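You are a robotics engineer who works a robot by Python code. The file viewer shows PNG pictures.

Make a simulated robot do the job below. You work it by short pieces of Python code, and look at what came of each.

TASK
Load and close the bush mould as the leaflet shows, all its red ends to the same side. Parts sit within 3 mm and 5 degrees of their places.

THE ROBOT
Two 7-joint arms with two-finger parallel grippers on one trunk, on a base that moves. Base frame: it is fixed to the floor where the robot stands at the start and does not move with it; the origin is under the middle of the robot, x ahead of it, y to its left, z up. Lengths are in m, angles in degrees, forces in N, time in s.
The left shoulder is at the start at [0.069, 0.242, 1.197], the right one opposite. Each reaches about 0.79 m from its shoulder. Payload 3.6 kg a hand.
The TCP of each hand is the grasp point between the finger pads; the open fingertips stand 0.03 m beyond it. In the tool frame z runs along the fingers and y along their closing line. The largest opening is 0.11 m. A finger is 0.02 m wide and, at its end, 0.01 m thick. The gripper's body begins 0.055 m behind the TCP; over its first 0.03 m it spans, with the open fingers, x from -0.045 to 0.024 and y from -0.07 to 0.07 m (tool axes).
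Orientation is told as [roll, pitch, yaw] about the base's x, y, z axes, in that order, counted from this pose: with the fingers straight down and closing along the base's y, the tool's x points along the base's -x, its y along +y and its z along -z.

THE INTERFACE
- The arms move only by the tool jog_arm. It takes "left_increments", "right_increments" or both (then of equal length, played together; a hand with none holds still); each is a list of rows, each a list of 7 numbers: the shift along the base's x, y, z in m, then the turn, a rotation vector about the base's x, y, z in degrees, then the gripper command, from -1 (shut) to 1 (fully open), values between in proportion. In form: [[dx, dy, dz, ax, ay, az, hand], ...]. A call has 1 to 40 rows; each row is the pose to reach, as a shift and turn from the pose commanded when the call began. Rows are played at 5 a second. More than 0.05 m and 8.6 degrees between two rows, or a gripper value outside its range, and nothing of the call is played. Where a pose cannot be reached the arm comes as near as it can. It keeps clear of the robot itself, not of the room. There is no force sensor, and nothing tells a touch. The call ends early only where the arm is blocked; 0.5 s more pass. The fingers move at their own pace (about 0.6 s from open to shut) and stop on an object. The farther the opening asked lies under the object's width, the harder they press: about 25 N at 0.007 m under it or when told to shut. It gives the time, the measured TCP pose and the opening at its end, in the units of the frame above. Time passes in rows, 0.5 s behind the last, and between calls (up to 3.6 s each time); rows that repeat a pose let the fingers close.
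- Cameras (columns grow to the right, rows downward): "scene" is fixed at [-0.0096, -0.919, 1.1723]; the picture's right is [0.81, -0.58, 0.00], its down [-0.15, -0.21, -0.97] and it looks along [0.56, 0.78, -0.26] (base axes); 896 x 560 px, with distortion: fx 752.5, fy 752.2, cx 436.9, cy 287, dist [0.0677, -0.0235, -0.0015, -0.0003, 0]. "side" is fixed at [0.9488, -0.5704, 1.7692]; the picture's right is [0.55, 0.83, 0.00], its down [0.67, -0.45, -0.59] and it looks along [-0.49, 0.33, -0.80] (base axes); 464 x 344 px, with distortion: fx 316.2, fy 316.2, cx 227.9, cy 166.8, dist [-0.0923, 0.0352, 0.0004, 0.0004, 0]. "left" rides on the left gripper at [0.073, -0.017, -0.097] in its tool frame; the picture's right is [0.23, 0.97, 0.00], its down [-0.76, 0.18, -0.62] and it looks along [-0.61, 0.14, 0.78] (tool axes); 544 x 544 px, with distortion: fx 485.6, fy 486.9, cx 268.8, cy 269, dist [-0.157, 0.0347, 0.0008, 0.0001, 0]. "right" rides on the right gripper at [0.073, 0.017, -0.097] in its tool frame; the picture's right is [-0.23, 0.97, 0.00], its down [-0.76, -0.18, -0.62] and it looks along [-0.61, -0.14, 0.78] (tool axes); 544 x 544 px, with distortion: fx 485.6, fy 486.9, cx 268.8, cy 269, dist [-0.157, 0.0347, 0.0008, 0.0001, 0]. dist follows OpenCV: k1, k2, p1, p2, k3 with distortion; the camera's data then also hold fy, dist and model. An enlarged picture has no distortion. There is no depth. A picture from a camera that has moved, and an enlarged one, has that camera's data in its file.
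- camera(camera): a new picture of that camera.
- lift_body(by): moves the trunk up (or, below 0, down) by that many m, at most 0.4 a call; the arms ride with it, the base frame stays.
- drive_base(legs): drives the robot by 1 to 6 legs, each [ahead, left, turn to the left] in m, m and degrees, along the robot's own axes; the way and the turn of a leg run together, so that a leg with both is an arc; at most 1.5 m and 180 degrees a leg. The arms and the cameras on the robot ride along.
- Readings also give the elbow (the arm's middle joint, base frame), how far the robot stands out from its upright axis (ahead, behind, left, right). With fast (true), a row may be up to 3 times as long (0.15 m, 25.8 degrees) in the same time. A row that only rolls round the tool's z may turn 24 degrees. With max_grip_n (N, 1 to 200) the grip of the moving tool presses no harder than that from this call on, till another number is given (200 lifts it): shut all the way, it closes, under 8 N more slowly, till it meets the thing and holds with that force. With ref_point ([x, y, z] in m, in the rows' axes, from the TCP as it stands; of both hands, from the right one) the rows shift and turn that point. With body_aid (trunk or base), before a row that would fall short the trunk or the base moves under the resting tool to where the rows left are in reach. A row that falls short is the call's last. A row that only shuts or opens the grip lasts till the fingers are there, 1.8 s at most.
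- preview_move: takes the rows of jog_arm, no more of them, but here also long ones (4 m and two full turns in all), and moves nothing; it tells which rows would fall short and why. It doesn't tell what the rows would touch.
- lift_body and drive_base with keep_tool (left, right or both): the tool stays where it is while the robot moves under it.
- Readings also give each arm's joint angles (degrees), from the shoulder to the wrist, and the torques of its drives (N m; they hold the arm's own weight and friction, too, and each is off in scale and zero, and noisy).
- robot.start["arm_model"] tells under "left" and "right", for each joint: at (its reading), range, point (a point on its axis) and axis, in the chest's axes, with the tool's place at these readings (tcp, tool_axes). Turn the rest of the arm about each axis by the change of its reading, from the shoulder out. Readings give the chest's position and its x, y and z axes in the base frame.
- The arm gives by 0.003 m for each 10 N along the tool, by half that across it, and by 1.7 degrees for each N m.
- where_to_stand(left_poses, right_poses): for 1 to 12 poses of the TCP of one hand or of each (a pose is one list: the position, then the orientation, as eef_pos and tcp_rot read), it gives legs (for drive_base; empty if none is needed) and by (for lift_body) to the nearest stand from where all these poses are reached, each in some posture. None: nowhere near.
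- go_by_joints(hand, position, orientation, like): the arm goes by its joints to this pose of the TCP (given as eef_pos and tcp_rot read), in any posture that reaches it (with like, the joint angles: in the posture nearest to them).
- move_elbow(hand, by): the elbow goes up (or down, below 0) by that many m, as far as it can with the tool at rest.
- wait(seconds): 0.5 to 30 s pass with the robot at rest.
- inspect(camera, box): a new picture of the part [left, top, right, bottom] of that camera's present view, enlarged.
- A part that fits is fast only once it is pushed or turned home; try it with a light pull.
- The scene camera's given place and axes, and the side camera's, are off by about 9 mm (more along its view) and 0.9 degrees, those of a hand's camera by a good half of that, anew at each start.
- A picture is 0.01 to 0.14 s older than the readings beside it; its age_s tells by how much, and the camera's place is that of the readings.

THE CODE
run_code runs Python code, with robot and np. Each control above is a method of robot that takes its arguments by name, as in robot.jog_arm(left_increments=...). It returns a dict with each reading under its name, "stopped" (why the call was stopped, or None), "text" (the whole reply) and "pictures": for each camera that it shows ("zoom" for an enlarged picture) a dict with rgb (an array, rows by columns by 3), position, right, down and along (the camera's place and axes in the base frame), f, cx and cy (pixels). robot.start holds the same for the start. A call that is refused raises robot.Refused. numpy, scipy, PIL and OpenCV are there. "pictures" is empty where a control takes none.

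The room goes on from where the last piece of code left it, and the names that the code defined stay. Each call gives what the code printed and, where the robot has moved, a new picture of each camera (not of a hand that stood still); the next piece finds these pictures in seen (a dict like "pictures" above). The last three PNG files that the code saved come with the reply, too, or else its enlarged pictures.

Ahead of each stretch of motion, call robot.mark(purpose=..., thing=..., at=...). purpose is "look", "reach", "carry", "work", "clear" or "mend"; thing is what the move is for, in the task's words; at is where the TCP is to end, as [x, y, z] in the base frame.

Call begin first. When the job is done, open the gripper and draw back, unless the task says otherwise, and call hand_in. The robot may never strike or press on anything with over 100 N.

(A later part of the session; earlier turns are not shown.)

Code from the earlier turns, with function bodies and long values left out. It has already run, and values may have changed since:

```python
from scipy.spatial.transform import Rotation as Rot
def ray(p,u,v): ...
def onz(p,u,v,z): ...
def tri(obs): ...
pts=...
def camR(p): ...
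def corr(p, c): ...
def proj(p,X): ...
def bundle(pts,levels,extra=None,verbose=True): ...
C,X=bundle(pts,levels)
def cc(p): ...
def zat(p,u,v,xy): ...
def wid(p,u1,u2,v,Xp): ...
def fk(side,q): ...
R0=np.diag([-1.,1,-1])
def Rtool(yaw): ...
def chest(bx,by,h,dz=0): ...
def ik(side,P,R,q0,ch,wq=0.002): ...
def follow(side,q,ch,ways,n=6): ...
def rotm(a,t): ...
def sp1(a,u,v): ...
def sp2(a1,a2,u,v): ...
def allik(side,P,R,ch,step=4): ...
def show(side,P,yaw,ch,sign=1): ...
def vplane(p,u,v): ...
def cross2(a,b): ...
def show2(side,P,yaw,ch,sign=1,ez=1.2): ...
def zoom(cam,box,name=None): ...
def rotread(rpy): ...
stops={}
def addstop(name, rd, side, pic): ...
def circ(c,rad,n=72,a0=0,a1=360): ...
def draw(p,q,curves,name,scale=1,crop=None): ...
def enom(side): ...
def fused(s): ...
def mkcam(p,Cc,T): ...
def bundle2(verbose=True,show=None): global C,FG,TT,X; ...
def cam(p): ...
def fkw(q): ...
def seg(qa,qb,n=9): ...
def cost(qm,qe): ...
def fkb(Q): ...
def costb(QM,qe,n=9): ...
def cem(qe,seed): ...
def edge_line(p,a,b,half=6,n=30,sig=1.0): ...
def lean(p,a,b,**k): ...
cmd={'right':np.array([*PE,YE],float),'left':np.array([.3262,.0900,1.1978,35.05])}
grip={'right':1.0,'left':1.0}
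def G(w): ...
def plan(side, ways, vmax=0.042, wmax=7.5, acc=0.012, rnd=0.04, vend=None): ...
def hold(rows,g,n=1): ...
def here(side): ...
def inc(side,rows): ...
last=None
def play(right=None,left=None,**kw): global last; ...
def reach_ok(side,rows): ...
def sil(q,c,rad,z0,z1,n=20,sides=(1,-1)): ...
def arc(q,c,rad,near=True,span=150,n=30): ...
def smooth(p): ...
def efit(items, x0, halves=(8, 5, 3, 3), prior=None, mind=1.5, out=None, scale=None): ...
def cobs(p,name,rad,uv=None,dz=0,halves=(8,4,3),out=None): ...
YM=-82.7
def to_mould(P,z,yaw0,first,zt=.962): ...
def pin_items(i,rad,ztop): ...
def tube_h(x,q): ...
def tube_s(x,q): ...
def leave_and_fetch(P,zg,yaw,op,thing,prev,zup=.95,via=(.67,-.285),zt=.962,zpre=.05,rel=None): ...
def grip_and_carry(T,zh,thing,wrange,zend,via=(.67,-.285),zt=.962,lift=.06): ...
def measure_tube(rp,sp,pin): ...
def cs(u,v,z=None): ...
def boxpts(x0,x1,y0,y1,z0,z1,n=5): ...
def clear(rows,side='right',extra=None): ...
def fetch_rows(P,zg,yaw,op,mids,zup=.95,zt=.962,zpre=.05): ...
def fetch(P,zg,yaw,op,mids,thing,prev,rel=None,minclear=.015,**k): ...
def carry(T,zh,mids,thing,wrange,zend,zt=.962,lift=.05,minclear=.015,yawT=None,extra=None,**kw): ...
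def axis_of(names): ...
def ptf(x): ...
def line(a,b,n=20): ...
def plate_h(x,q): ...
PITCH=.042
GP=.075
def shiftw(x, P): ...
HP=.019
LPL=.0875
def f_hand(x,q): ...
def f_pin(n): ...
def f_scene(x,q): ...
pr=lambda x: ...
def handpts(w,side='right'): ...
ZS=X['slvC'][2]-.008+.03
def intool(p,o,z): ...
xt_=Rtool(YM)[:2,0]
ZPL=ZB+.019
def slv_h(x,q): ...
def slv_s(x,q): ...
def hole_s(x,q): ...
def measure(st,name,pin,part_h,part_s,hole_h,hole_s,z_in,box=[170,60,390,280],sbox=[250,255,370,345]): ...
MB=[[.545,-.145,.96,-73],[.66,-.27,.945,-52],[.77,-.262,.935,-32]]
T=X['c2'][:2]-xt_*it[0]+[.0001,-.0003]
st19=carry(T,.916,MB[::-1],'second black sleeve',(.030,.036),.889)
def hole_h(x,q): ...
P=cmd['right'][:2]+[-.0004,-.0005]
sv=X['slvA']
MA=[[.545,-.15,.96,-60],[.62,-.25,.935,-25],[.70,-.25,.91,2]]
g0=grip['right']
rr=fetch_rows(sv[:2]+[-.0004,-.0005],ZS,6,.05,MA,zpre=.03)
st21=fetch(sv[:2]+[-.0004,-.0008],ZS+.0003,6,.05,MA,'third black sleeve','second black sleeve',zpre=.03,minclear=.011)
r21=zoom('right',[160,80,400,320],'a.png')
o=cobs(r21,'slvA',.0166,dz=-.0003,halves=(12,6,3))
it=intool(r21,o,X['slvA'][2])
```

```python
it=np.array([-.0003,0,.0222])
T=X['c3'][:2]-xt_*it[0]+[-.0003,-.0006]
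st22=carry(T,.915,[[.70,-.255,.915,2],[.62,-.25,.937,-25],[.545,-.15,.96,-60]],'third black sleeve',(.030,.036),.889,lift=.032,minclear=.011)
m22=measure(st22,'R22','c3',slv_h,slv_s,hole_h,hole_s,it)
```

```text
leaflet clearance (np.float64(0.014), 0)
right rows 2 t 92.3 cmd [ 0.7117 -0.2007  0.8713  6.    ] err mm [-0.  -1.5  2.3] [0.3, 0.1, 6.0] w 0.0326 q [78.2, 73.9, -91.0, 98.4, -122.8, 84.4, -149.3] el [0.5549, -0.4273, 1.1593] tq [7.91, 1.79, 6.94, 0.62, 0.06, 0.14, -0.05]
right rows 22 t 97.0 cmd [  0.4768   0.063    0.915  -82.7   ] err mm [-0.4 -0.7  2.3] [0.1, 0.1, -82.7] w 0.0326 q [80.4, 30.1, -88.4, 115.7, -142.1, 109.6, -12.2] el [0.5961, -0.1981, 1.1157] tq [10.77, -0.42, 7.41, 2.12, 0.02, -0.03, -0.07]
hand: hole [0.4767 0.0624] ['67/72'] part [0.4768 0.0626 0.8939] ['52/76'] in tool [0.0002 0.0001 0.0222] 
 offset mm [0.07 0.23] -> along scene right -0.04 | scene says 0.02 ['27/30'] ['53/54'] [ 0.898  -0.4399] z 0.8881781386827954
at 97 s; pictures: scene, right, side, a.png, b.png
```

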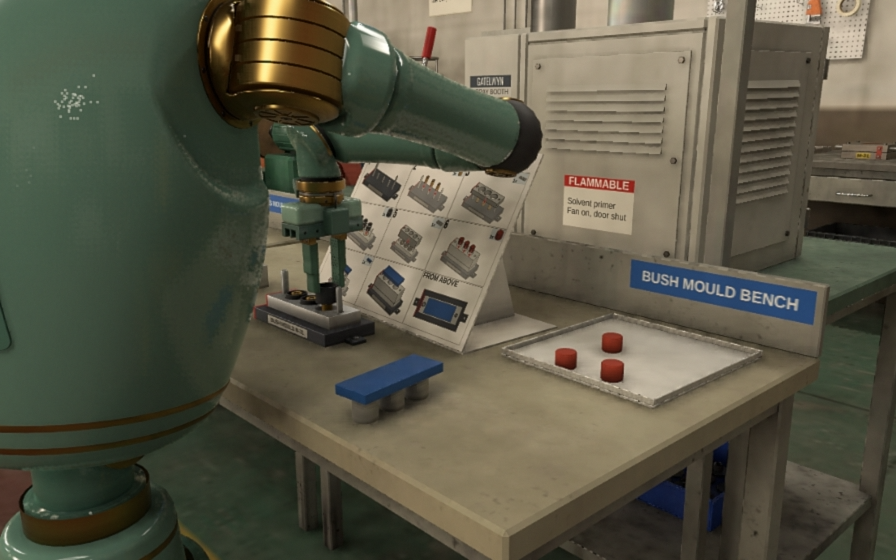

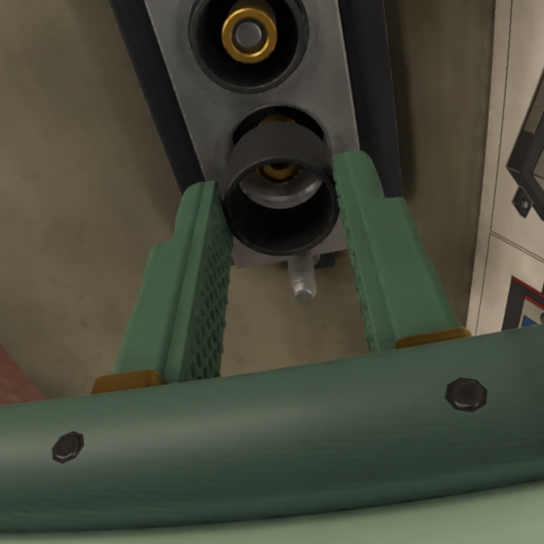

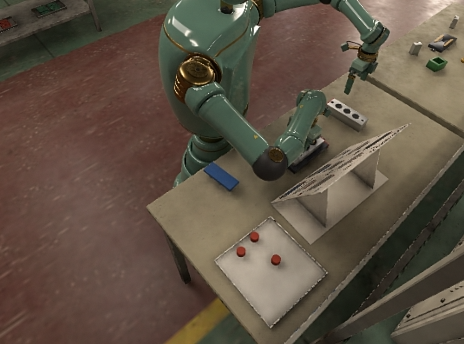

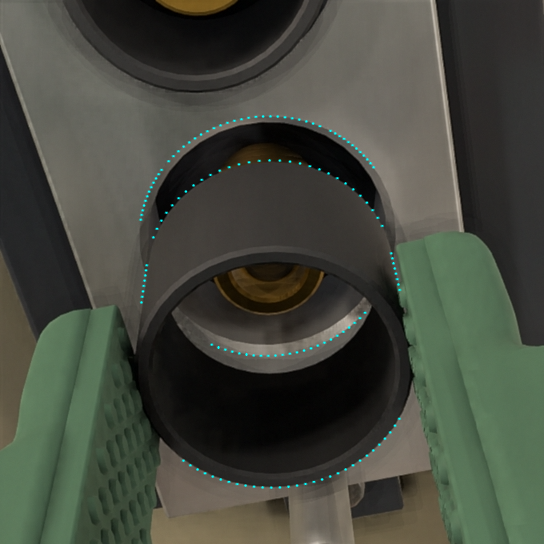

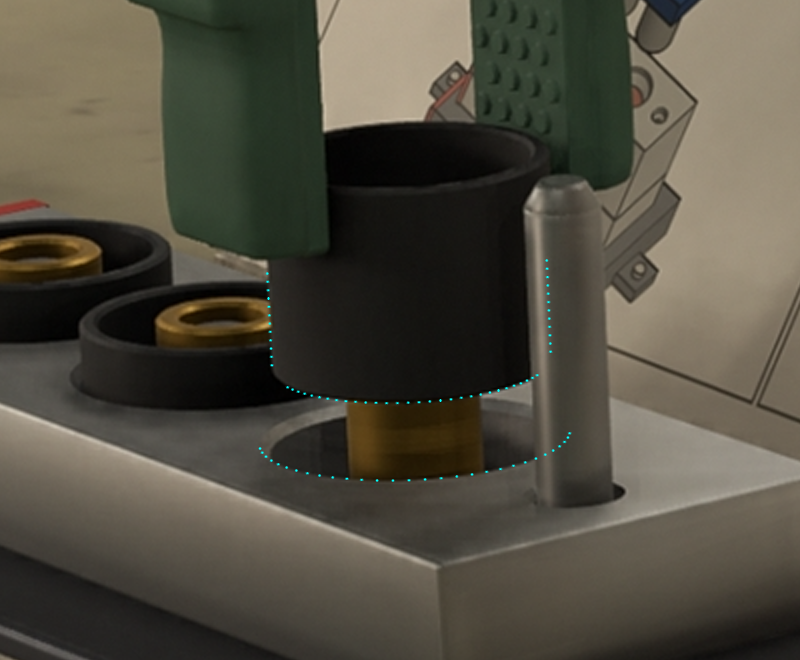

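```python
P=cmd['right'][:2]+[0,-.0001]
st23=play(right=plan('right',[[*P,.8885,YM]],vmax=.005,acc=.004))
s23=zoom('scene',[250,255,370,345],'b.png')
bundle2(show=['t_g1','t_h1','t_h2','t_h3','t_g2','t_c1','gL','gR','slugA','slugB','slugC','r1','r2','r3','r4'])
tm,ta_=axis_of(['t_g1','t_h1','t_h2','t_h3','t_g2']);print(tm,ta_,axis_of(['t_h1','t_h2','t_h3']))
```

```text
right rows 7 t 98.7 cmd [  0.4768   0.0629   0.8885 -82.7   ] err mm [0.1 0.7 2.1] [0.1, 0.1, -82.7] w 0.0326 q [77.6, 29.8, -90.0, 113.9, -144.2, 106.6, -11.6] el [0.595, -0.2004, 1.1001] tq [10.23, -0.56, 6.7, 2.65, 0.26, 0.38, -0.05]
scene [ 5.6078  2.4444 -2.6837] [ 0.3615 -0.9992  0.2121] sd [1.1 1.3 1. ] [0.06 0.06 0.06]
side [ 4.5355 -1.3424 -0.5049] [ 0.0897  0.0492 -0.3289] sd [2.5 3.  1.7] [0.15 0.13 0.08]
left [ -1.2396   1.585  -11.8935] [-0.3597 -0.0359 -0.4626] sd [0.3 0.5 0.8] [0.1  0.09 0.08]
right [-3.5333  1.3413  2.1724] [ 0.1591 -0.0143  0.0418] sd [0.3 0.5 0.8] [0.09 0.08 0.09]
finger [0.0095 0.0008 0.0302] [[-0.1, -1.3], [-1.0, 0.4], [-0.3, 0.1], [0.4, 1.7], [0.3, -0.0], [-3.7, 0.1], [-0.3, -1.4], [-0.6, 1.2], [-0.1, 0.3], [0.1, -0.5], [2.6, 0.5], [0.3, 1.0], [-0.8, -1.7]]
L0 [ 0.26  0.05 -0.1 ] [-0.   -0.02 -0.01]
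R0 [-0.55 -0.26 -0.19] [-0.02  0.02 -0.01]
L1 [-0.22  0.12  0.16] [-0.   -0.    0.03]
R1 [ 0.21 -0.12  0.04] [ 0.01 -0.    0.  ]
R2 [-0.28  0.14  0.07] [-0.  0.  0.]
R3 [ 0.03 -0.04  0.03] [-0. -0.  0.]
L3 [-0.03 -0.    0.01] [ 0.  0. -0.]
R4 [ 0.65 -0.52  0.21] [ 0.   -0.01  0.01]
R5 [ 0.05  0.38 -0.12] [-0. -0.  0.]
R6 [-0.44  0.15 -0.28] [0. 0. 0.]
R7 [-0. -0. -0.] [ 0. -0.  0.]
R9 [-0.22  0.1  -0.14] [0. 0. 0.]
R10 [ 0. -0.  0.] [-0.  0. -0.]
R12 [0.48 0.22 0.16] [ 0. -0.  0.]
R13 [ 0.  0. -0.] [0. 0. 0.]
R15 [ 0.05 -0.26  0.16] [-0. -0. -0.]
R16 [-0.  0. -0.] [ 0. -0. -0.]
R18 [ 0.  0. -0.] [-0. -0. -0.]
R19 [0. 0. 0.] [0. 0. 0.]
R21 [ 0.  0. -0.] [-0. -0. -0.]
R22 [ 0.  0. -0.] [-0. -0. -0.]
gL [0.4624 0.1791 0.8948] sd [0.3 0.4 0.9] [[1.3, -1.0], [0.5, 1.1], [-0.6, 1.3], [0.0, -0.1], [-0.6, 0.4], [-0.5, -0.5]]
gR [0.4811 0.0307 0.895 ] sd [0.4 0.5 0.9] [[0.7, 0.2], [0.5, 0.1], [-0.5, 0.4], [1.1, -0.4]]
slugA [ 0.6535 -0.2633  0.8446] sd [0.5 0.5 0.9] [[-0.2, -0.0], [1.5, -0.9], [-0.5, -0.2]]
slugB [ 0.7482 -0.2549  0.8445] sd [0.7 0.7 0.9] [[0.7, 0.5], [-1.2, -0.3], [1.3, 1.0]]
slugC [ 0.6687 -0.3281  0.8446] sd [0.6 0.5 0.9] [[0.2, 0.0], [-0.4, 0.3], [0.6, 0.1]]
r1 [ 0.3408 -0.2258  0.8603] sd [0.6 0.8 0.9] [[0.1, -0.1], [-0.3, -0.5]]
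r2 [ 0.3527 -0.2716  0.8604] sd [0.6 0.8 0.9] [[0.1, 0.2], [0.4, -0.5]]
r3 [ 0.4758 -0.24    0.8603] sd [0.6 0.8 0.9] [[0.2, 0.2], [0.3, -1.4]]
r4 [ 0.4636 -0.1944  0.8603] sd [0.6 0.8 0.9] [[-0.1, -0.1], [-0.2, 0.6]]
t_g1 [0.3487 0.3735 0.86  ] sd [0.6 1.1 1.1] [[-0.2, 0.5], [0.5, 0.7]]
t_h1 [0.3813 0.3797 0.8599] sd [0.5 0.6 1.1] [[0.4, -0.2], [0.3, 0.2], [-0.3, 0.4], [0.4, -0.9]]
t_h2 [0.4221 0.3875 0.8599] sd [0.5 0.6 1.1] [[-0.1, 0.0], [0.4, -0.3], [0.6, -1.0], [-0.5, 1.1]]
t_h3 [0.4634 0.3955 0.8599] sd [0.5 0.7 1.1] [[-0.3, -0.1], [-0.6, 0.2], [0.3, -0.4], [-0.3, 1.1]]
t_g2 [0.4959 0.4019 0.8599] sd [0.6 0.7 1.1] [[0.8, 0.1], [0.2, 0.1], [0.5, -0.4], [0.4, -0.4]]
t_c1 [0.5134 0.3772 0.8598] sd [0.6 0.7 1.1] [[-0.2, -1.0], [0.0, 0.2], [-0.4, 0.6], [-0.0, -1.0]]
[0.4223 0.3876] 10.897299561947342 (array([0.4223, 0.3876]), np.float64(10.853273245614032))
at 99 s; pictures: scene, right, side, b.png
```

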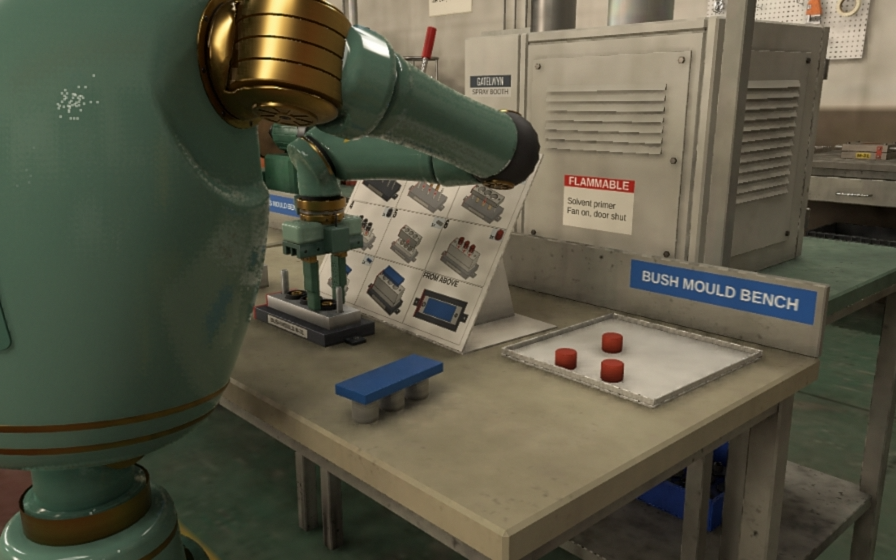

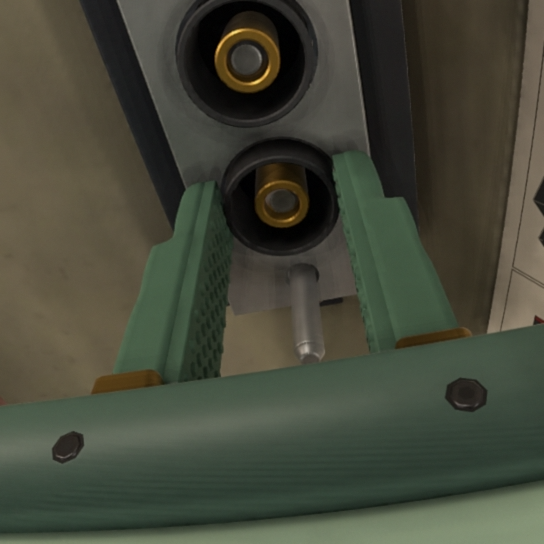

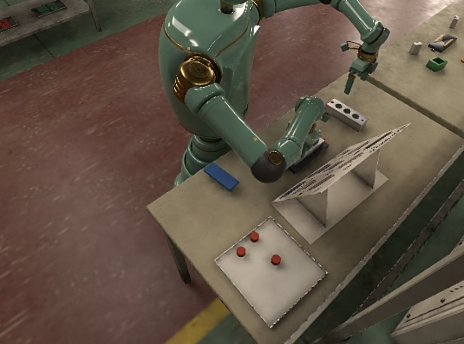

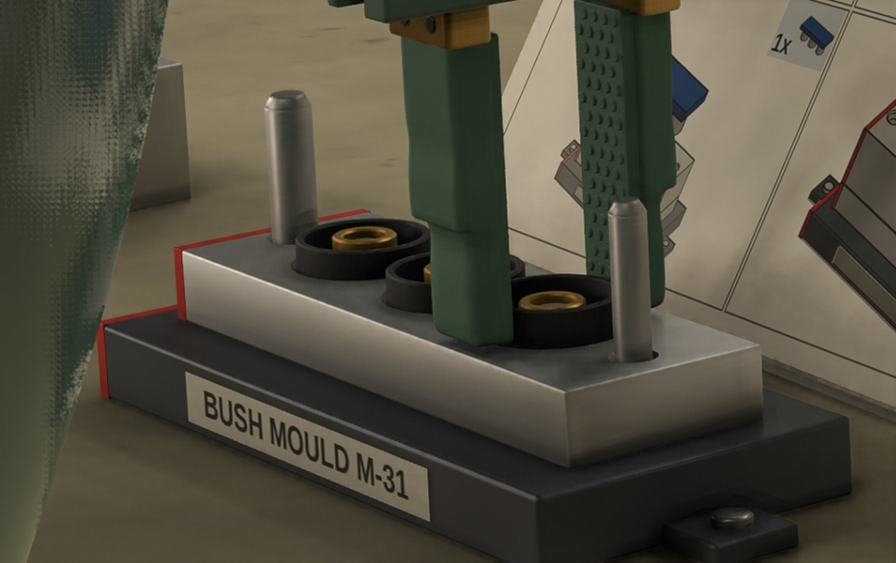

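```python
cmd['right'][2]+=.0013
print('left actual - cmd',TT['L3'][0]-cmd['left'][:3],Rot.from_matrix(TT['L3'][1]@R0.T).as_euler('xyz',degrees=True))
cmd['left'][:3]+=.7*(TT['L3'][0]-cmd['left'][:3]);cmd['left'][3]+=.15
ZU=X['slugA'][2]-.008+.03;ZK=.862
MS=[[.545,-.14,.96,-74],[.62,-.23,.945,-58]]
sg=X['slugA'];g0=grip['right'];grip['right']=G(.048);rr=fetch_rows(sg[:2]+[-.0002,.0003],ZU,-52,.046,MS);grip['right']=g0
rl=plan('left',[[*tm,.93,ta_,G(.08)],[*tm,ZK,ta_]],vmax=.02,acc=.005,vend=.003)
rl=np.r_[np.tile(here('left'),(max(0,len(rr)-len(rl)-4),1)),rl]
print(clear(rr),clear(rl,'left'),len(rr),len(rl));assert reach_ok('right',rr) and reach_ok('left',rl)
robot.mark(purpose='clear',thing='third black sleeve',at=[*cmd['right'][:2],.95])
play(right=hold(here('right'),G(.048),1)[1:])
robot.mark(purpose='reach',thing='thick plate with the red end',at=[tm[0],tm[1],ZK])
st24=play(right=rr,left=rl)
l24=zoom('left',[90,0,450,360],'a.png');addstop('L24',st24,'left',l24);l24['stop']='L24';l24['sig']=1
s24=zoom('scene',[250,255,370,345],'b.png');d24=zoom('side',[270,115,345,180],'c.png')
r24=zoom('right',[160,80,400,320]);addstop('R24',st24,'right',r24);r24['stop']='R24';r24['sig']=1.5
```

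```text
left actual - cmd [-0.0011 -0.0015  0.0003] [ 0.1074  0.163  10.8518]
(np.float64(0.032), 9) (np.float64(0.123), 14) 19 15
right rows 1 t 99.4 cmd [  0.4768   0.0629   0.8898 -82.7   ] err mm [-0.7 -0.6  0.6] [0.1, 0.1, -82.7] w 0.0476 q [77.5, 29.9, -90.0, 114.1, -144.2, 106.6, -11.5] el [0.595, -0.2004, 1.1001] tq [11.14, -0.51, 7.13, 2.81, 0.04, 0.07, -0.07]
right rows 19 t 103.6 cmd [  0.6533  -0.263    0.8666 -52.    ] err mm [ 0.4 -2.1  0.6] [-0.1, 0.3, -52.2] w 0.0462 q [74.0, 87.7, -93.1, 112.5, -123.6, 77.5, -87.5] el [0.5076, -0.4832, 1.1818] tq [5.3, 2.99, 6.97, 1.51, 0.03, 0.02, 0.0]
left rows 19 t 103.6 cmd [ 0.4223  0.3876  0.862  10.8973] err mm [ 1.8 -1.4  0.3] [-0.1, 0.1, 10.8] w 0.0801 q [87.3, 34.9, -101.2, 82.5, 108.4, -85.5, 50.1] el [0.149, 0.4274, 1.1413] tq [18.13, 2.13, 6.19, -0.28, 0.05, 0.02, 0.0]
at 104 s; pictures: scene, right, left, side, a.png, b.png, c.png
```

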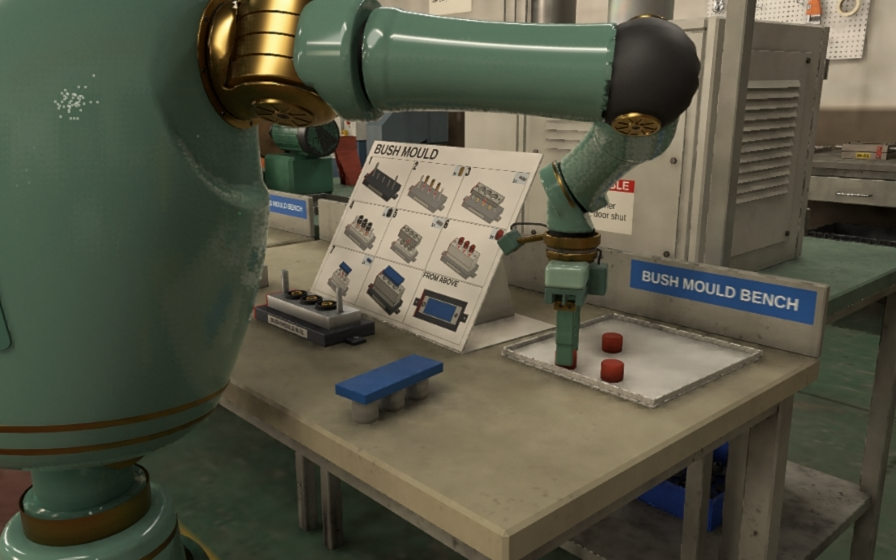

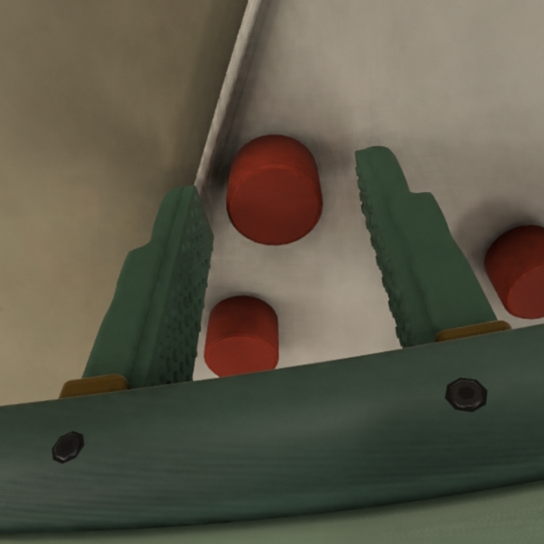

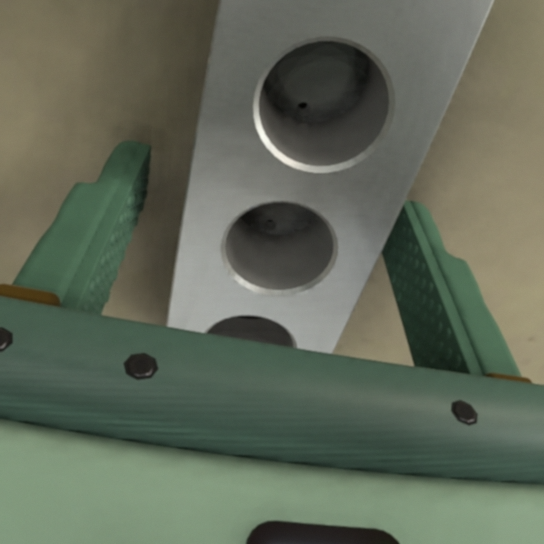

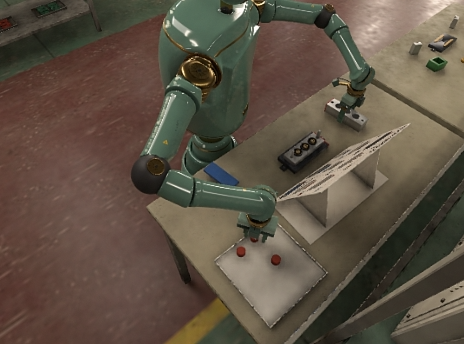

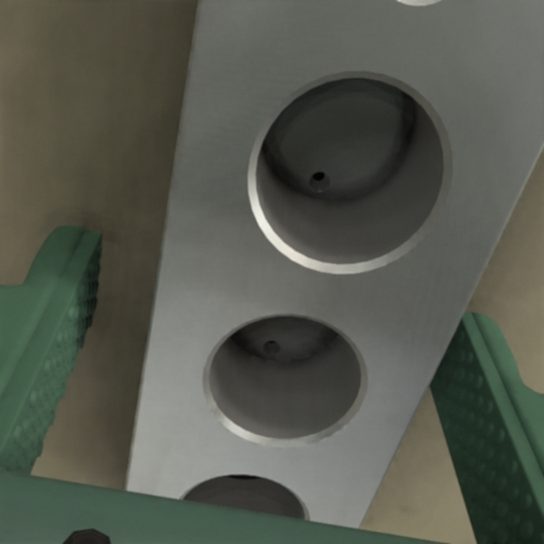

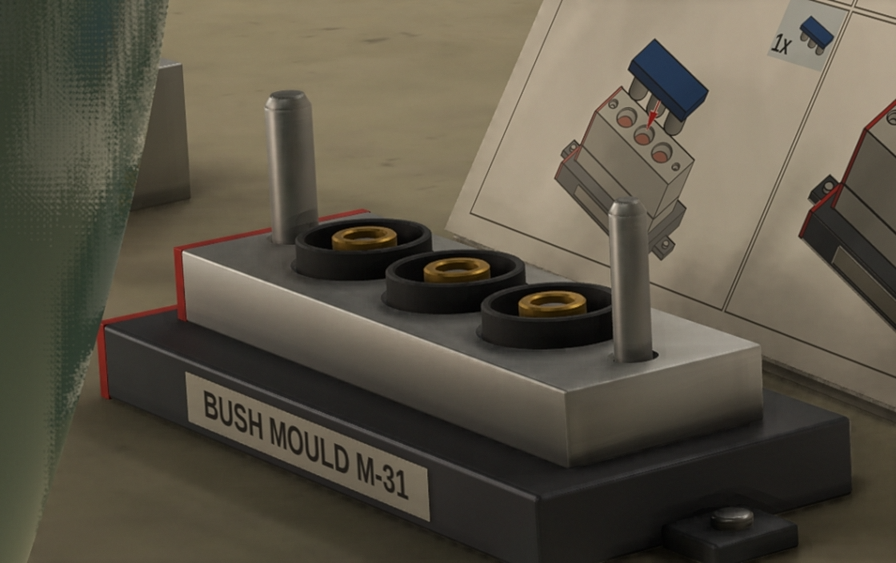

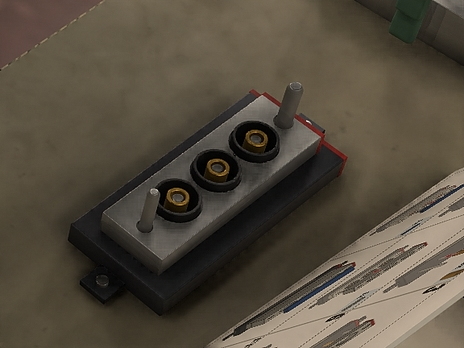

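```python
def thick_h(x,q):
    T=ptf(x);rr_,w=x[6],x[7]
    return [T(circ([-PITCH,0,0],rr_,60)),T(circ([0,0,0],rr_,60)),T(line([-.05,w,0],[.04,w,0])),T(line([-.06,-w,0],[.04,-w,0]))]
x0=np.r_[tm,X['t_h2'][2],ta_,0,0,.016,.0275];sc=np.array([.001]*3+[1,1,1,.001,.001])
x3,info=efit([(l24,cam(l24),thick_h)],x0,halves=(14,8,4,2,2),scale=sc,prior=lambda x:np.r_[x[4:6]/.05,(x[7]-.0275)/.00003],out=['a.png'],mind=.8);print(x3,info)
P,R=fused(stops['L24']);print('in tool',R.T@(x3[:3]-P),'tcp',P,'yaw',Rot.from_matrix(R@R0.T).as_euler('xyz',degrees=True))
```

```text
[ 0.422   0.3872  0.8596 10.716   0.007   0.0003  0.0151  0.028 ] ['150/160']
in tool [0.0005 0.0015 0.0021] tcp [0.4228 0.3858 0.8616] yaw [-0.0881  0.0611 10.839 ]
at 104 s; pictures: a.png
```

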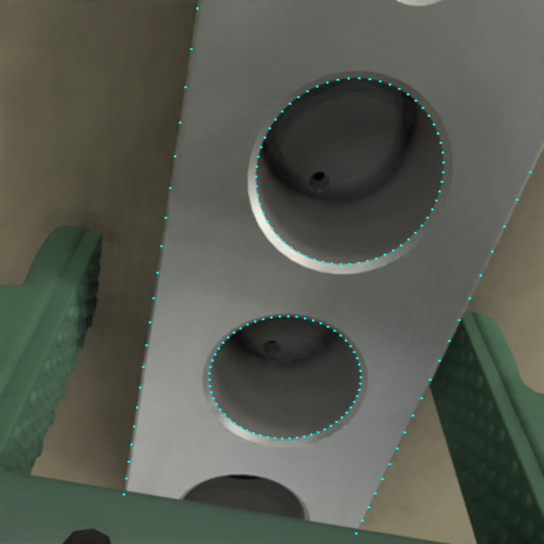

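```python
def thick_h(x,q):
    T=ptf(x);rr_,w=x[6],x[7]
    return [T(circ([-PITCH,0,-.0013],rr_,60)),T(circ([0,0,-.0013],rr_,60)),T(line([-.05,w,0],[.04,w,0])),T(line([-.06,-w,0],[.04,-w,0]))]
x0=np.r_[x3[:3],ta_,0,0,.015,.0278]
x3,info=efit([(l24,cam(l24),thick_h)],x0,halves=(4,2,2),scale=sc,prior=lambda x:np.r_[x[4:6]/.05],mind=.8);print(x3,info,'in tool',R.T@(x3[:3]-P))
T_=ptf(x3)
for n,a in (('t_h1',-1),('t_h2',0)): pts[n].append((l24,*proj(cam(l24),T_([a*PITCH,0,0]))[0]))
bundle2(verbose=False);mm,ma=axis_of(['gL','c1','c2','c3','gR']);print(mm,ma,X['t_h2'],C['left'])
itk=TT['L24'][1].T@(X['t_h2']-TT['L24'][0]);print(itk,TT['L24'][0]-cmd['left'][:3])
cmd['left'][:2]+=[.0003,-.001]
T=mm-xt_*itk[0];PK=boxpts(-.09,.09,-.028,.028,.002,.044)
c=cmd['left'].copy();g0=grip['left'];grip['left']=-1
rl=plan('left',[[c[0],c[1],.925,c[3]],[.43,.29,.965,-32],[.458,.17,.972,-74],[T[0],T[1],.97,YM],[T[0],T[1],.95,YM]],vmax=.035,wmax=6.5,acc=.008,vend=.004,rnd=.03);grip['left']=g0
print(clear(rl,'left',PK),len(rl));assert reach_ok('left',rl)
robot.mark(purpose='carry',thing='thick plate with the red end',at=[T[0],T[1],.900])
play(left=hold(here('left'),-1,2)[1:])
assert .05<last['left_width']<.059
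st25=play(left=rl)
l25=zoom('left',[90,0,450,360],'a.png');addstop('L25',st25,'left',l25);l25['stop']='L25'
s25=zoom('scene',[245,235,385,345],'b.png');d25=zoom('side',[270,105,350,180],'c.png')
```

```text
[ 0.4221  0.3871  0.8609 10.709  -0.0001 -0.0079  0.0151  0.0277] ['144/160'] in tool [0.0005 0.0014 0.0008]
[0.4716 0.105 ] -82.76258449026015 [0.4222 0.3873 0.8602] [-0.0013  0.0015 -0.0118 -0.0062 -0.0007 -0.008 ]
[0.0004 0.0015 0.0012] [ 0.0006 -0.0017 -0.0006]
(np.float64(0.071), 8) 23
left rows 2 t 104.3 cmd [ 0.4226  0.3866  0.862  10.8973] err mm [ 1.5 -0.4  0.8] [0.0, 0.1, 10.8] w 0.0559 q [87.3, 34.8, -101.2, 82.3, 108.3, -85.5, 50.0] el [0.1498, 0.425, 1.1437] tq [16.72, 0.98, 5.59, 0.8, 0.47, 0.16, -0.05]
left rows 23 t 109.5 cmd [  0.4717   0.1045   0.95   -82.7   ] err mm [-0.1  0.3  0.6] [-0.1, 0.3, -82.9] w 0.0562 q [91.2, 4.2, -93.5, 93.1, 116.3, -104.8, 4.4] el [0.2802, 0.3187, 1.1623] tq [19.55, 0.56, 9.4, 0.7, 0.1, -0.09, -0.03]
at 109 s; pictures: scene, left, side, a.png, b.png, c.png
```

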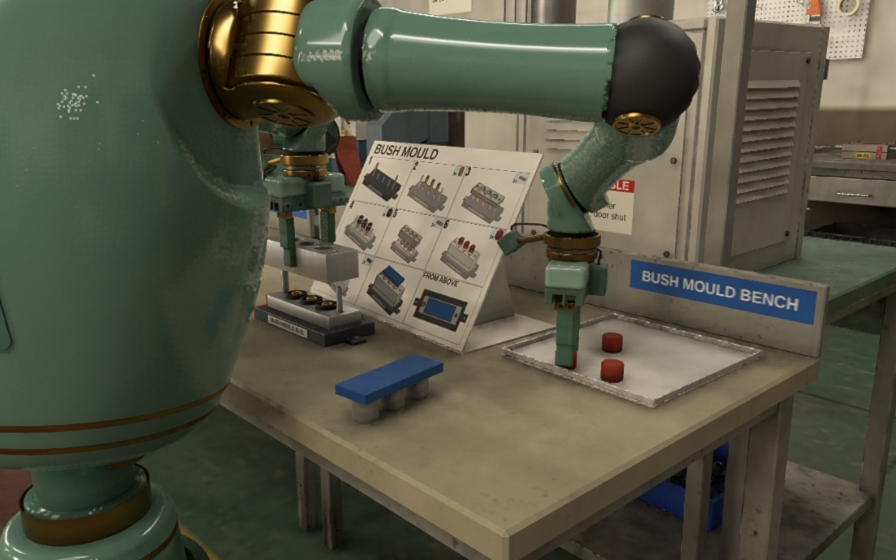

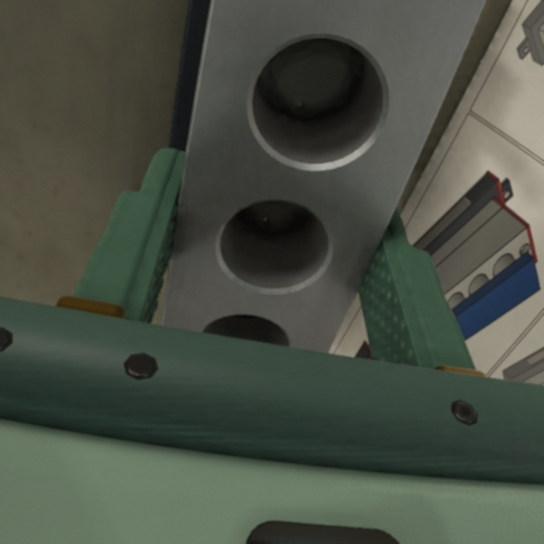

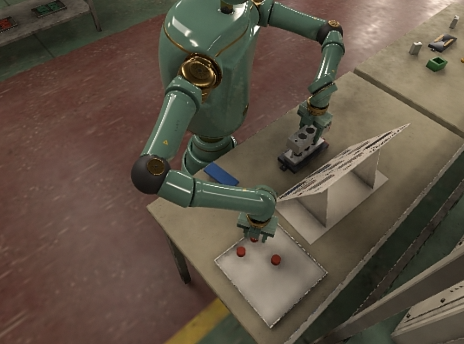

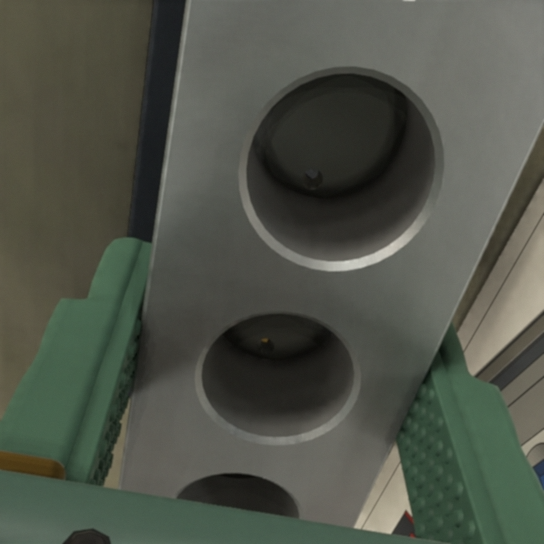

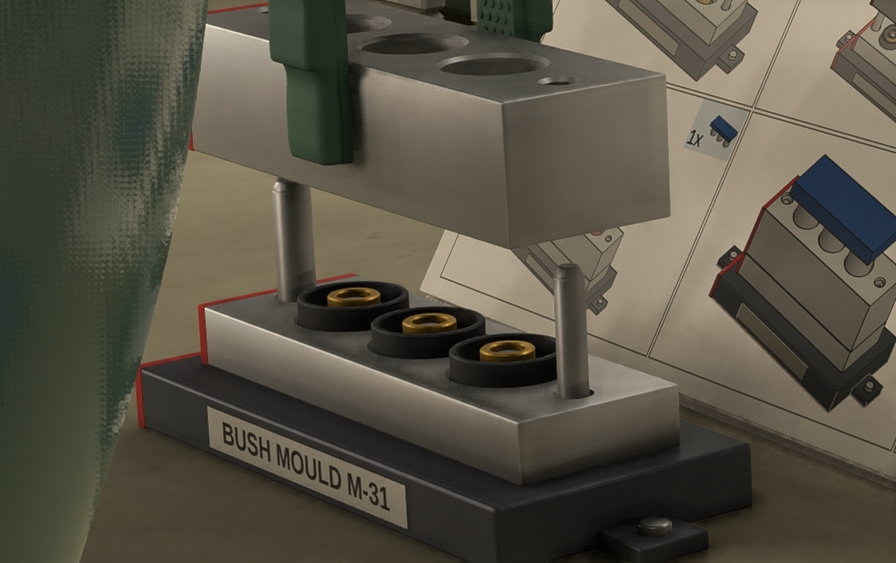

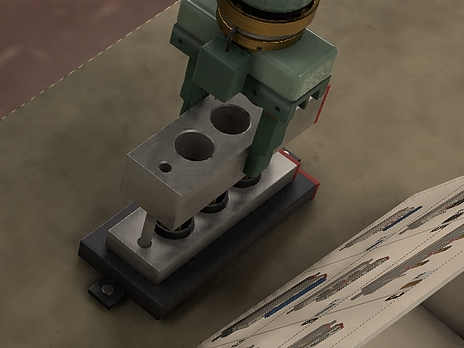

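```python
W_=.0278;HK=.041
def k_scene(x,q):
    T=ptf(x);w=W_;L=LPL;H=HK
    return [T(line([L,-w,-.001],[L,-w,-H+.001],14)),T(line([L,w,-.001],[L,w,-H+.001],20)),T(line([L,-w+.002,-H],[L,w-.002,-H])),T(line([-.085,-w,-H],[L-.002,-w,-H],40)),T(line([.04,w,0],[L-.002,w,0])),T(circ([GP,0,0],.0062,20)),T(circ([PITCH,0,0],.0163,40)),T(line([L,-w+.002,0],[L,w-.002,0]))]
def k_side(x,q):
    T=ptf(x);w=W_;L=LPL;H=HK
    return [T(line([.015,-w,0],[L-.002,-w,0])),T(line([L,-w+.002,-H],[L,w-.002,-H])),T(line([.02,w,-H],[L-.002,w,-H])),T(line([L,-w,-.001],[L,-w,-H+.001],12)),T(circ([PITCH,0,0],.0156,30)),T(circ([0,0,0],.0156,30)),T(circ([GP,0,0],.0055,14)),T(line([L,-w+.002,0],[L,w-.002,0]))]
def k_hand(x,q):
    T=ptf(x);w=W_
    return [T(circ([-PITCH,0,-.0013],.0151,60))+x[6:9],T(circ([0,0,-.0013],.0151,60))+x[6:9],T(line([-.055,w,0],[-.012,w,0]))+x[6:9],T(line([-.06,-w,0],[-.015,-w,0]))+x[6:9]]
P,R=fused(stops['L25']);x0=np.r_[P+R@[.0005,0,.0012],YM,0,0,0,0,0]
sc=np.array([.001]*3+[1]*3+[.001]*3)
x4,info=efit([(s25,cam(s25),k_scene),(d25,cam(d25),k_side),(l25,cam(l25),k_hand)],x0,halves=(7,4,2,2),scale=sc,prior=lambda x:np.r_[x[4:6]/.5,x[6:9]/.001],mind=.7,out=['a.png',None,'c.png']);print('thick',x4,info)
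def n_scene(x,q):
    T=ptf(x);w=W_;L=LPL;H=HP
    return [T(line([L,-w,-.001],[L,-w,-H+.001],10)),T(line([L,w,-.001],[L,w,-H+.001],12)),T(line([-.085,-w,-H],[L-.002,-w,-H],40)),T(line([L,-w+.002,-H],[L,w-.002,-H])),T(line([.06,w,0],[L-.002,w,0],10))]
def n_side(x,q):
    T=ptf(x);w=W_;L=LPL;H=HP
    return [T(line([.05,-w,0],[L-.002,-w,0])),T(line([L,-w+.002,0],[L,w-.002,0])),T(line([-.08,w,-H],[L-.002,w,-H],30)),T(line([L,-w+.002,-H],[L,w-.002,-H]))]
x5,info=efit([(s25,cam(s25),n_scene),(d25,cam(d25),n_side)],np.r_[mm,ZPL,ma,0,0],halves=(4,2,2),scale=sc[:6],prior=lambda x:x[4:6]/.02,mind=.7);print('thin',x5,info)
draw(d25,cam(d25),k_side(x4,0)+n_side(x5,0),'b.png',scale=2);draw(s25,cam(s25),k_scene(x4,0)+n_scene(x5,0),'a.png')
T_=ptf(x4);print('bottom holes - pins mm',((T_([-GP,0,-HK])[0]-X['gL'])*1000).round(2),((T_([GP,0,-HK])[0]-X['gR'])*1000).round(2))
```

```text
thick [  0.4714   0.1053   0.9487 -82.6997  -0.0049   0.4615  -0.0005   0.0003   0.0002] ['137/194', '145/166', '160/160']
thin [  0.4713   0.1043   0.8581 -82.6055  -0.0014  -0.0011] ['81/92', '88/90']
bottom holes - pins mm [-0.16  0.67 12.68] [ 0.2   0.28 12.56]
at 109 s; pictures: c.png, b.png, a.png
```

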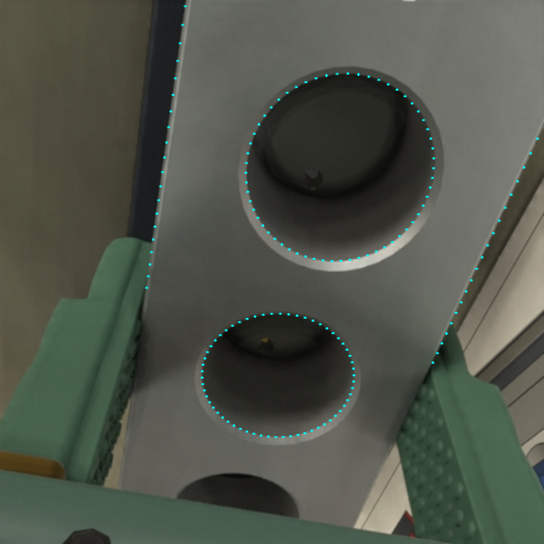

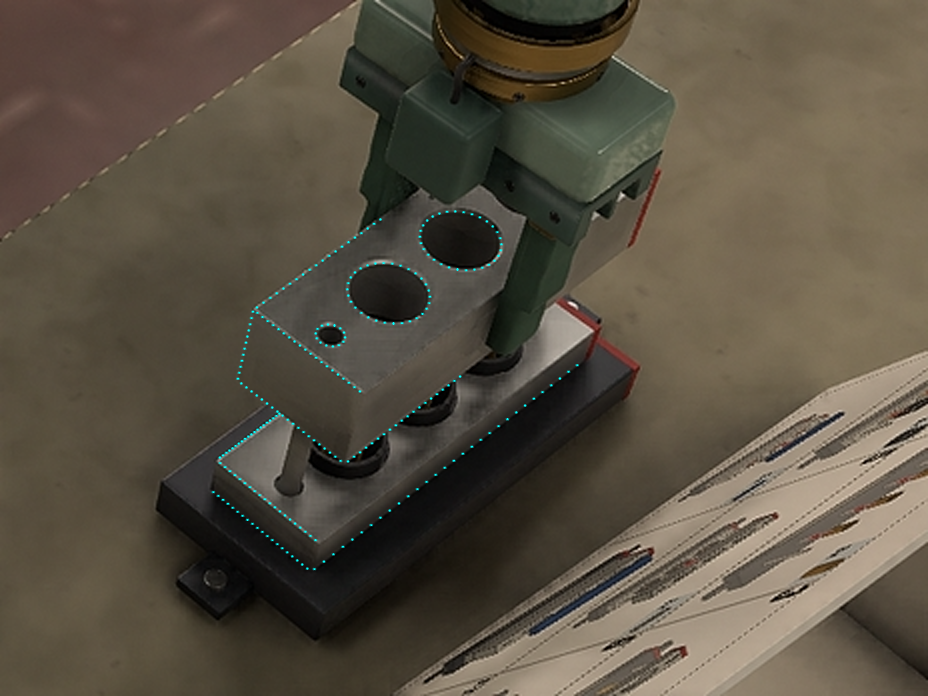

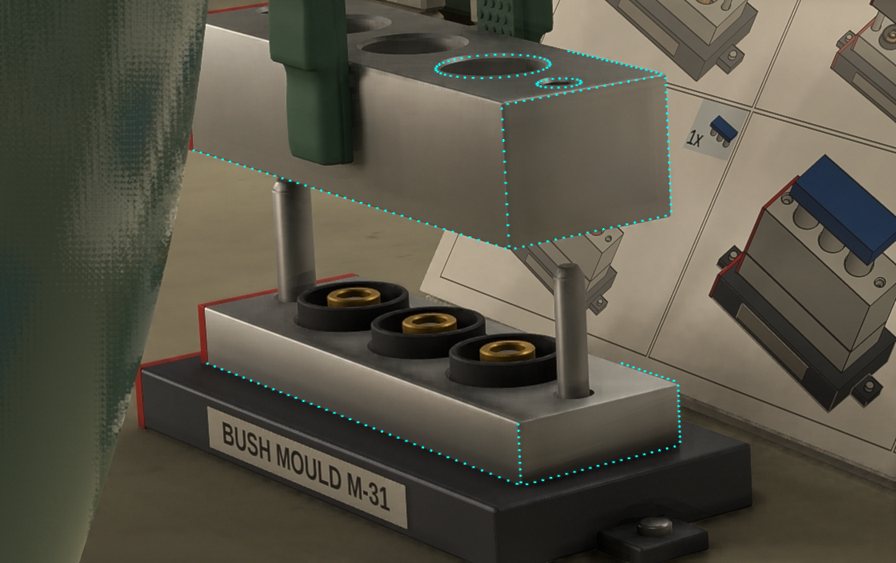

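```python
P=cmd['left'][:2]+[-.0001,-.0007]
r=play(left=plan('left',[[*P,.942,YM],[*P,.925,YM]],vmax=.005,acc=.004,rnd=.003))
tq=r['left_joint torques']
if r['stopped'] is None and r['left_eef_pos'][2]<.928 and tq[0]>15.5:
    r=play(left=plan('left',[[*P,.9005,YM]],vmax=.005,acc=.004,vend=.0015))
st26=r
s26=zoom('scene',[245,235,385,345],'b.png');d26=zoom('side',[270,105,350,180],'c.png')
```

```text
left rows 6 t 110.9 cmd [  0.4716   0.1038   0.925  -82.7   ] err mm [1.4 0.4 0.1] [-0.2, 0.2, -82.8] w 0.0562 q [88.1, 3.9, -94.6, 91.7, 112.5, -103.1, 3.0] el [0.2755, 0.3189, 1.146] tq [20.21, -0.04, 8.87, 0.28, -0.34, -0.27, -0.09]
left rows 7 t 112.6 cmd [  0.4716   0.1038   0.9005 -82.7   ] err mm [ 0.9 -0.   0.8] [-0.2, 0.2, -82.8] w 0.0562 q [85.3, 3.6, -95.6, 90.3, 108.9, -101.4, 1.7] el [0.2782, 0.311, 1.1304] tq [19.81, 0.46, 9.23, 1.26, -0.5, 0.08, -0.18]
at 113 s; pictures: scene, left, side, b.png, c.png
```

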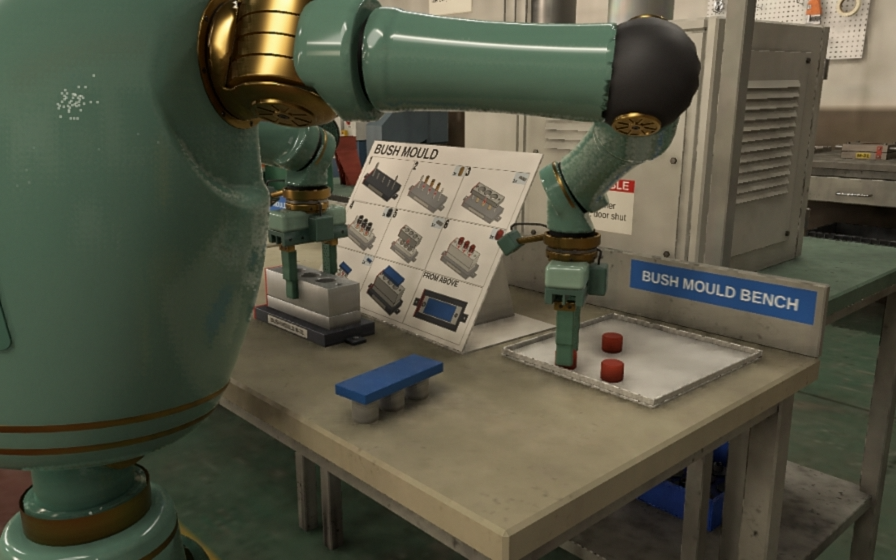

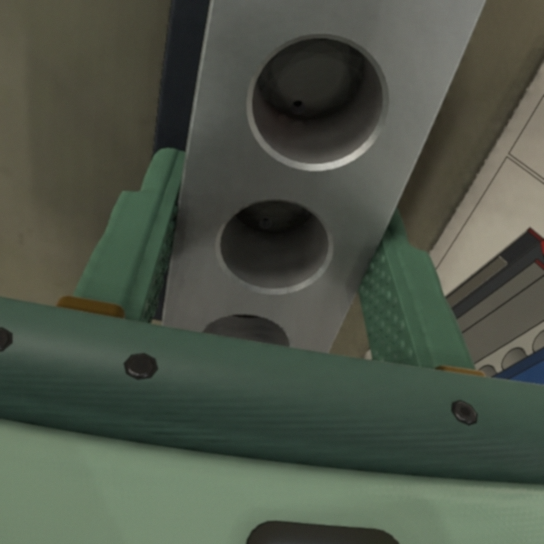

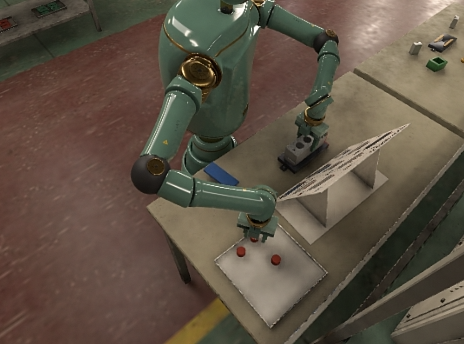

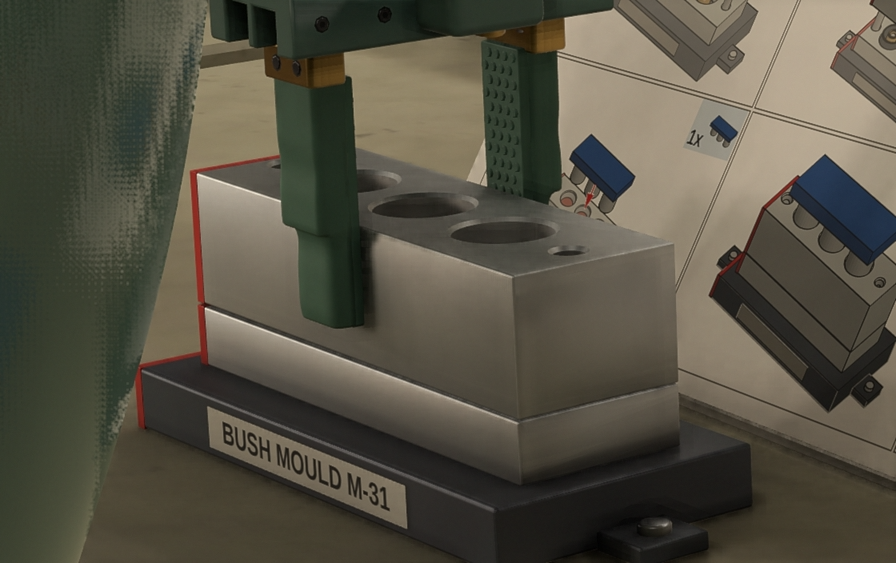

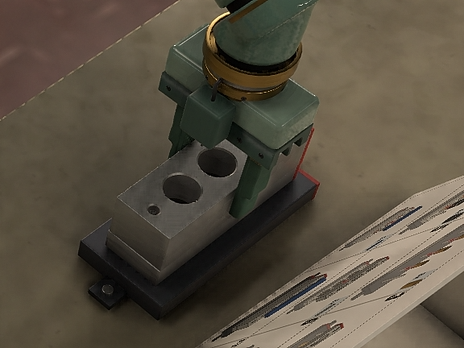

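```python
RU=.0140;HU=.021
def slug_obs(p,name):
    q=cam(p);z=X[name][2]
    fn=lambda x,q:[arc(q,[x[0],x[1],z-.0012],x[2],False,170),arc(q,[x[0],x[1],z-HU+.0012],x[2],True,160)]+sil(q,x,x[2],z-HU+.002,z-.002,10)
    x,info=efit([(p,q,fn)],np.r_[X[name][:2],RU],halves=(16,8,4,2),out=['c.png']);P,R=fused(stops[p['stop']]);it=R.T@(np.r_[x[:2],z]-P)
    print(name,'shift',((x[:2]-X[name][:2])*1000).round(1),'dia',x[2]*2,info,'in tool',it);return it
it=slug_obs(r24,'slugA')
ZKT=.899
T=X['c1'][:2]-xt_*it[0]+[-.0003,-.0004]
c=cmd['left'].copy();g0=grip['left'];grip['left']=G(.078)
rl=plan('left',[[c[0],c[1],.965,YM],[.44,.24,.99,YM+4],[.40,.385,1.01,YM+12]],acc=.016,rnd=.025);grip['left']=g0
c=cmd['right'].copy();g0=grip['right'];grip['right']=-1;zt=.972
rr=plan('right',[[c[0],c[1],c[2]+.05,c[3]],[.615,-.225,.95,-58],[.54,-.135,.968,-74],[T[0]+.012,T[1]-.07,zt+.002,YM],[T[0],T[1],zt-.002,YM],[T[0],T[1],.951,YM]],vend=.005);grip['right']=g0
print(len(rl),len(rr),clear(rr),clear(rl,'left'))
n=len(rr);rl2=hold(rl,rl[-1,4],n-len(rl));print('min hand distance',np.linalg.norm(rl2[:,:3]-rr[:,:3],axis=1).min())
t=robot.preview_move(left_increments=inc('left',rl2),right_increments=inc('right',rr))['text'];print(t);assert 'every row' in t
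robot.mark(purpose='clear',thing='thick plate',at=[.40,.385,1.01])
play(left=hold(here('left'),G(.078),1)[1:])
robot.mark(purpose='carry',thing='first red slug',at=[T[0],T[1],.932])
play(right=hold(here('right'),-1,2)[1:]);assert .024<last['right_width']<.031
st27=play(right=rr,left=rl)
def slug_h(x,q): return [circ([x[0],x[1],x[2]-.0012],RU,30,YM-55,YM+55),arc(q,[x[0],x[1],x[2]-HU+.0012],RU,True,130)]+sil(q,x,RU,x[2]-HU+.002,x[2]-.013,8)
def slug_s(x,q): return sil(q,x,RU,x[2]-HU+.0015,x[2]-.012,12)+[arc(q,[x[0],x[1],x[2]-HU],RU-.001,True,130)]
def pot_h(x,q): return [circ([x[0],x[1],ZKT-.0013],.0151,40,YM+180-60,YM+180+60)]
def pot_s(x,q): return [arc(q,[x[0],x[1],ZKT],.0163,True,170)]
m27=measure(st27,'R27','c1',slug_h,slug_s,pot_h,pot_s,it*[1,0,1],sbox=[245,235,385,345])
```

```text
slugA shift [-1.7 -0.9] dia 0.02747823170230736 ['80/80'] in tool [ 0.0018 -0.0016  0.0212]
11 19 (np.float64(0.039), 0) (np.float64(0.059), 0)
min hand distance 0.25423337986056926
every row is in reach
left rows 1 t 113.4 cmd [  0.4716   0.1038   0.9005 -82.7   ] err mm [ 0.9 -0.   0.4] [-0.1, 0.2, -82.8] w 0.0783 q [85.2, 3.6, -95.6, 90.2, 108.8, -101.3, 1.6] el [0.2782, 0.311, 1.1304] tq [16.23, 0.83, 6.3, 1.2, 0.05, -0.02, 0.0]
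right rows 2 t 114.1 cmd [  0.6533  -0.263    0.8666 -52.    ] err mm [ 0.5 -2.2  1. ] [-0.2, 0.3, -52.2] w 0.0267 q [74.0, 87.7, -93.1, 112.4, -123.5, 77.7, -87.5] el [0.5095, -0.4841, 1.1809] tq [5.89, 2.66, 7.19, 0.75, 0.08, 0.04, -0.1]
right rows 19 t 118.2 cmd [  0.4662   0.1445   0.951  -82.7   ] err mm [-0.5  1.5  0.1] [0.3, -0.1, -82.7] w 0.0267 q [86.9, 15.5, -87.7, 100.0, -137.0, 111.4, -14.5] el [0.5812, -0.1218, 1.1385] tq [11.7, -1.27, 8.01, 1.46, 0.02, 0.03, -0.04]
left rows 19 t 118.2 cmd [  0.4     0.385   1.01  -70.7  ] err mm [1.6 1.9 0. ] [0.1, 0.4, -70.9] w 0.0783 q [97.0, 42.5, -88.3, 95.3, 125.4, -111.4, -16.9] el [0.1184, 0.4423, 1.1951] tq [17.24, 2.04, 6.6, 0.02, 0.0, 0.03, -0.02]
hand: hole [0.467 0.146] ['39/40'] part [0.4659 0.1468 0.9291] ['41/76'] in tool [0.0012 0.     0.0212] 
 offset mm [-1.04  0.78] -> along scene right -1.27 | scene says -0.87 ['29/30'] ['54/54'] [ 0.9148 -0.404 ] z 0.9276180790263839
at 118 s; pictures: scene, right, left, side, c.png, a.png, b.png
```

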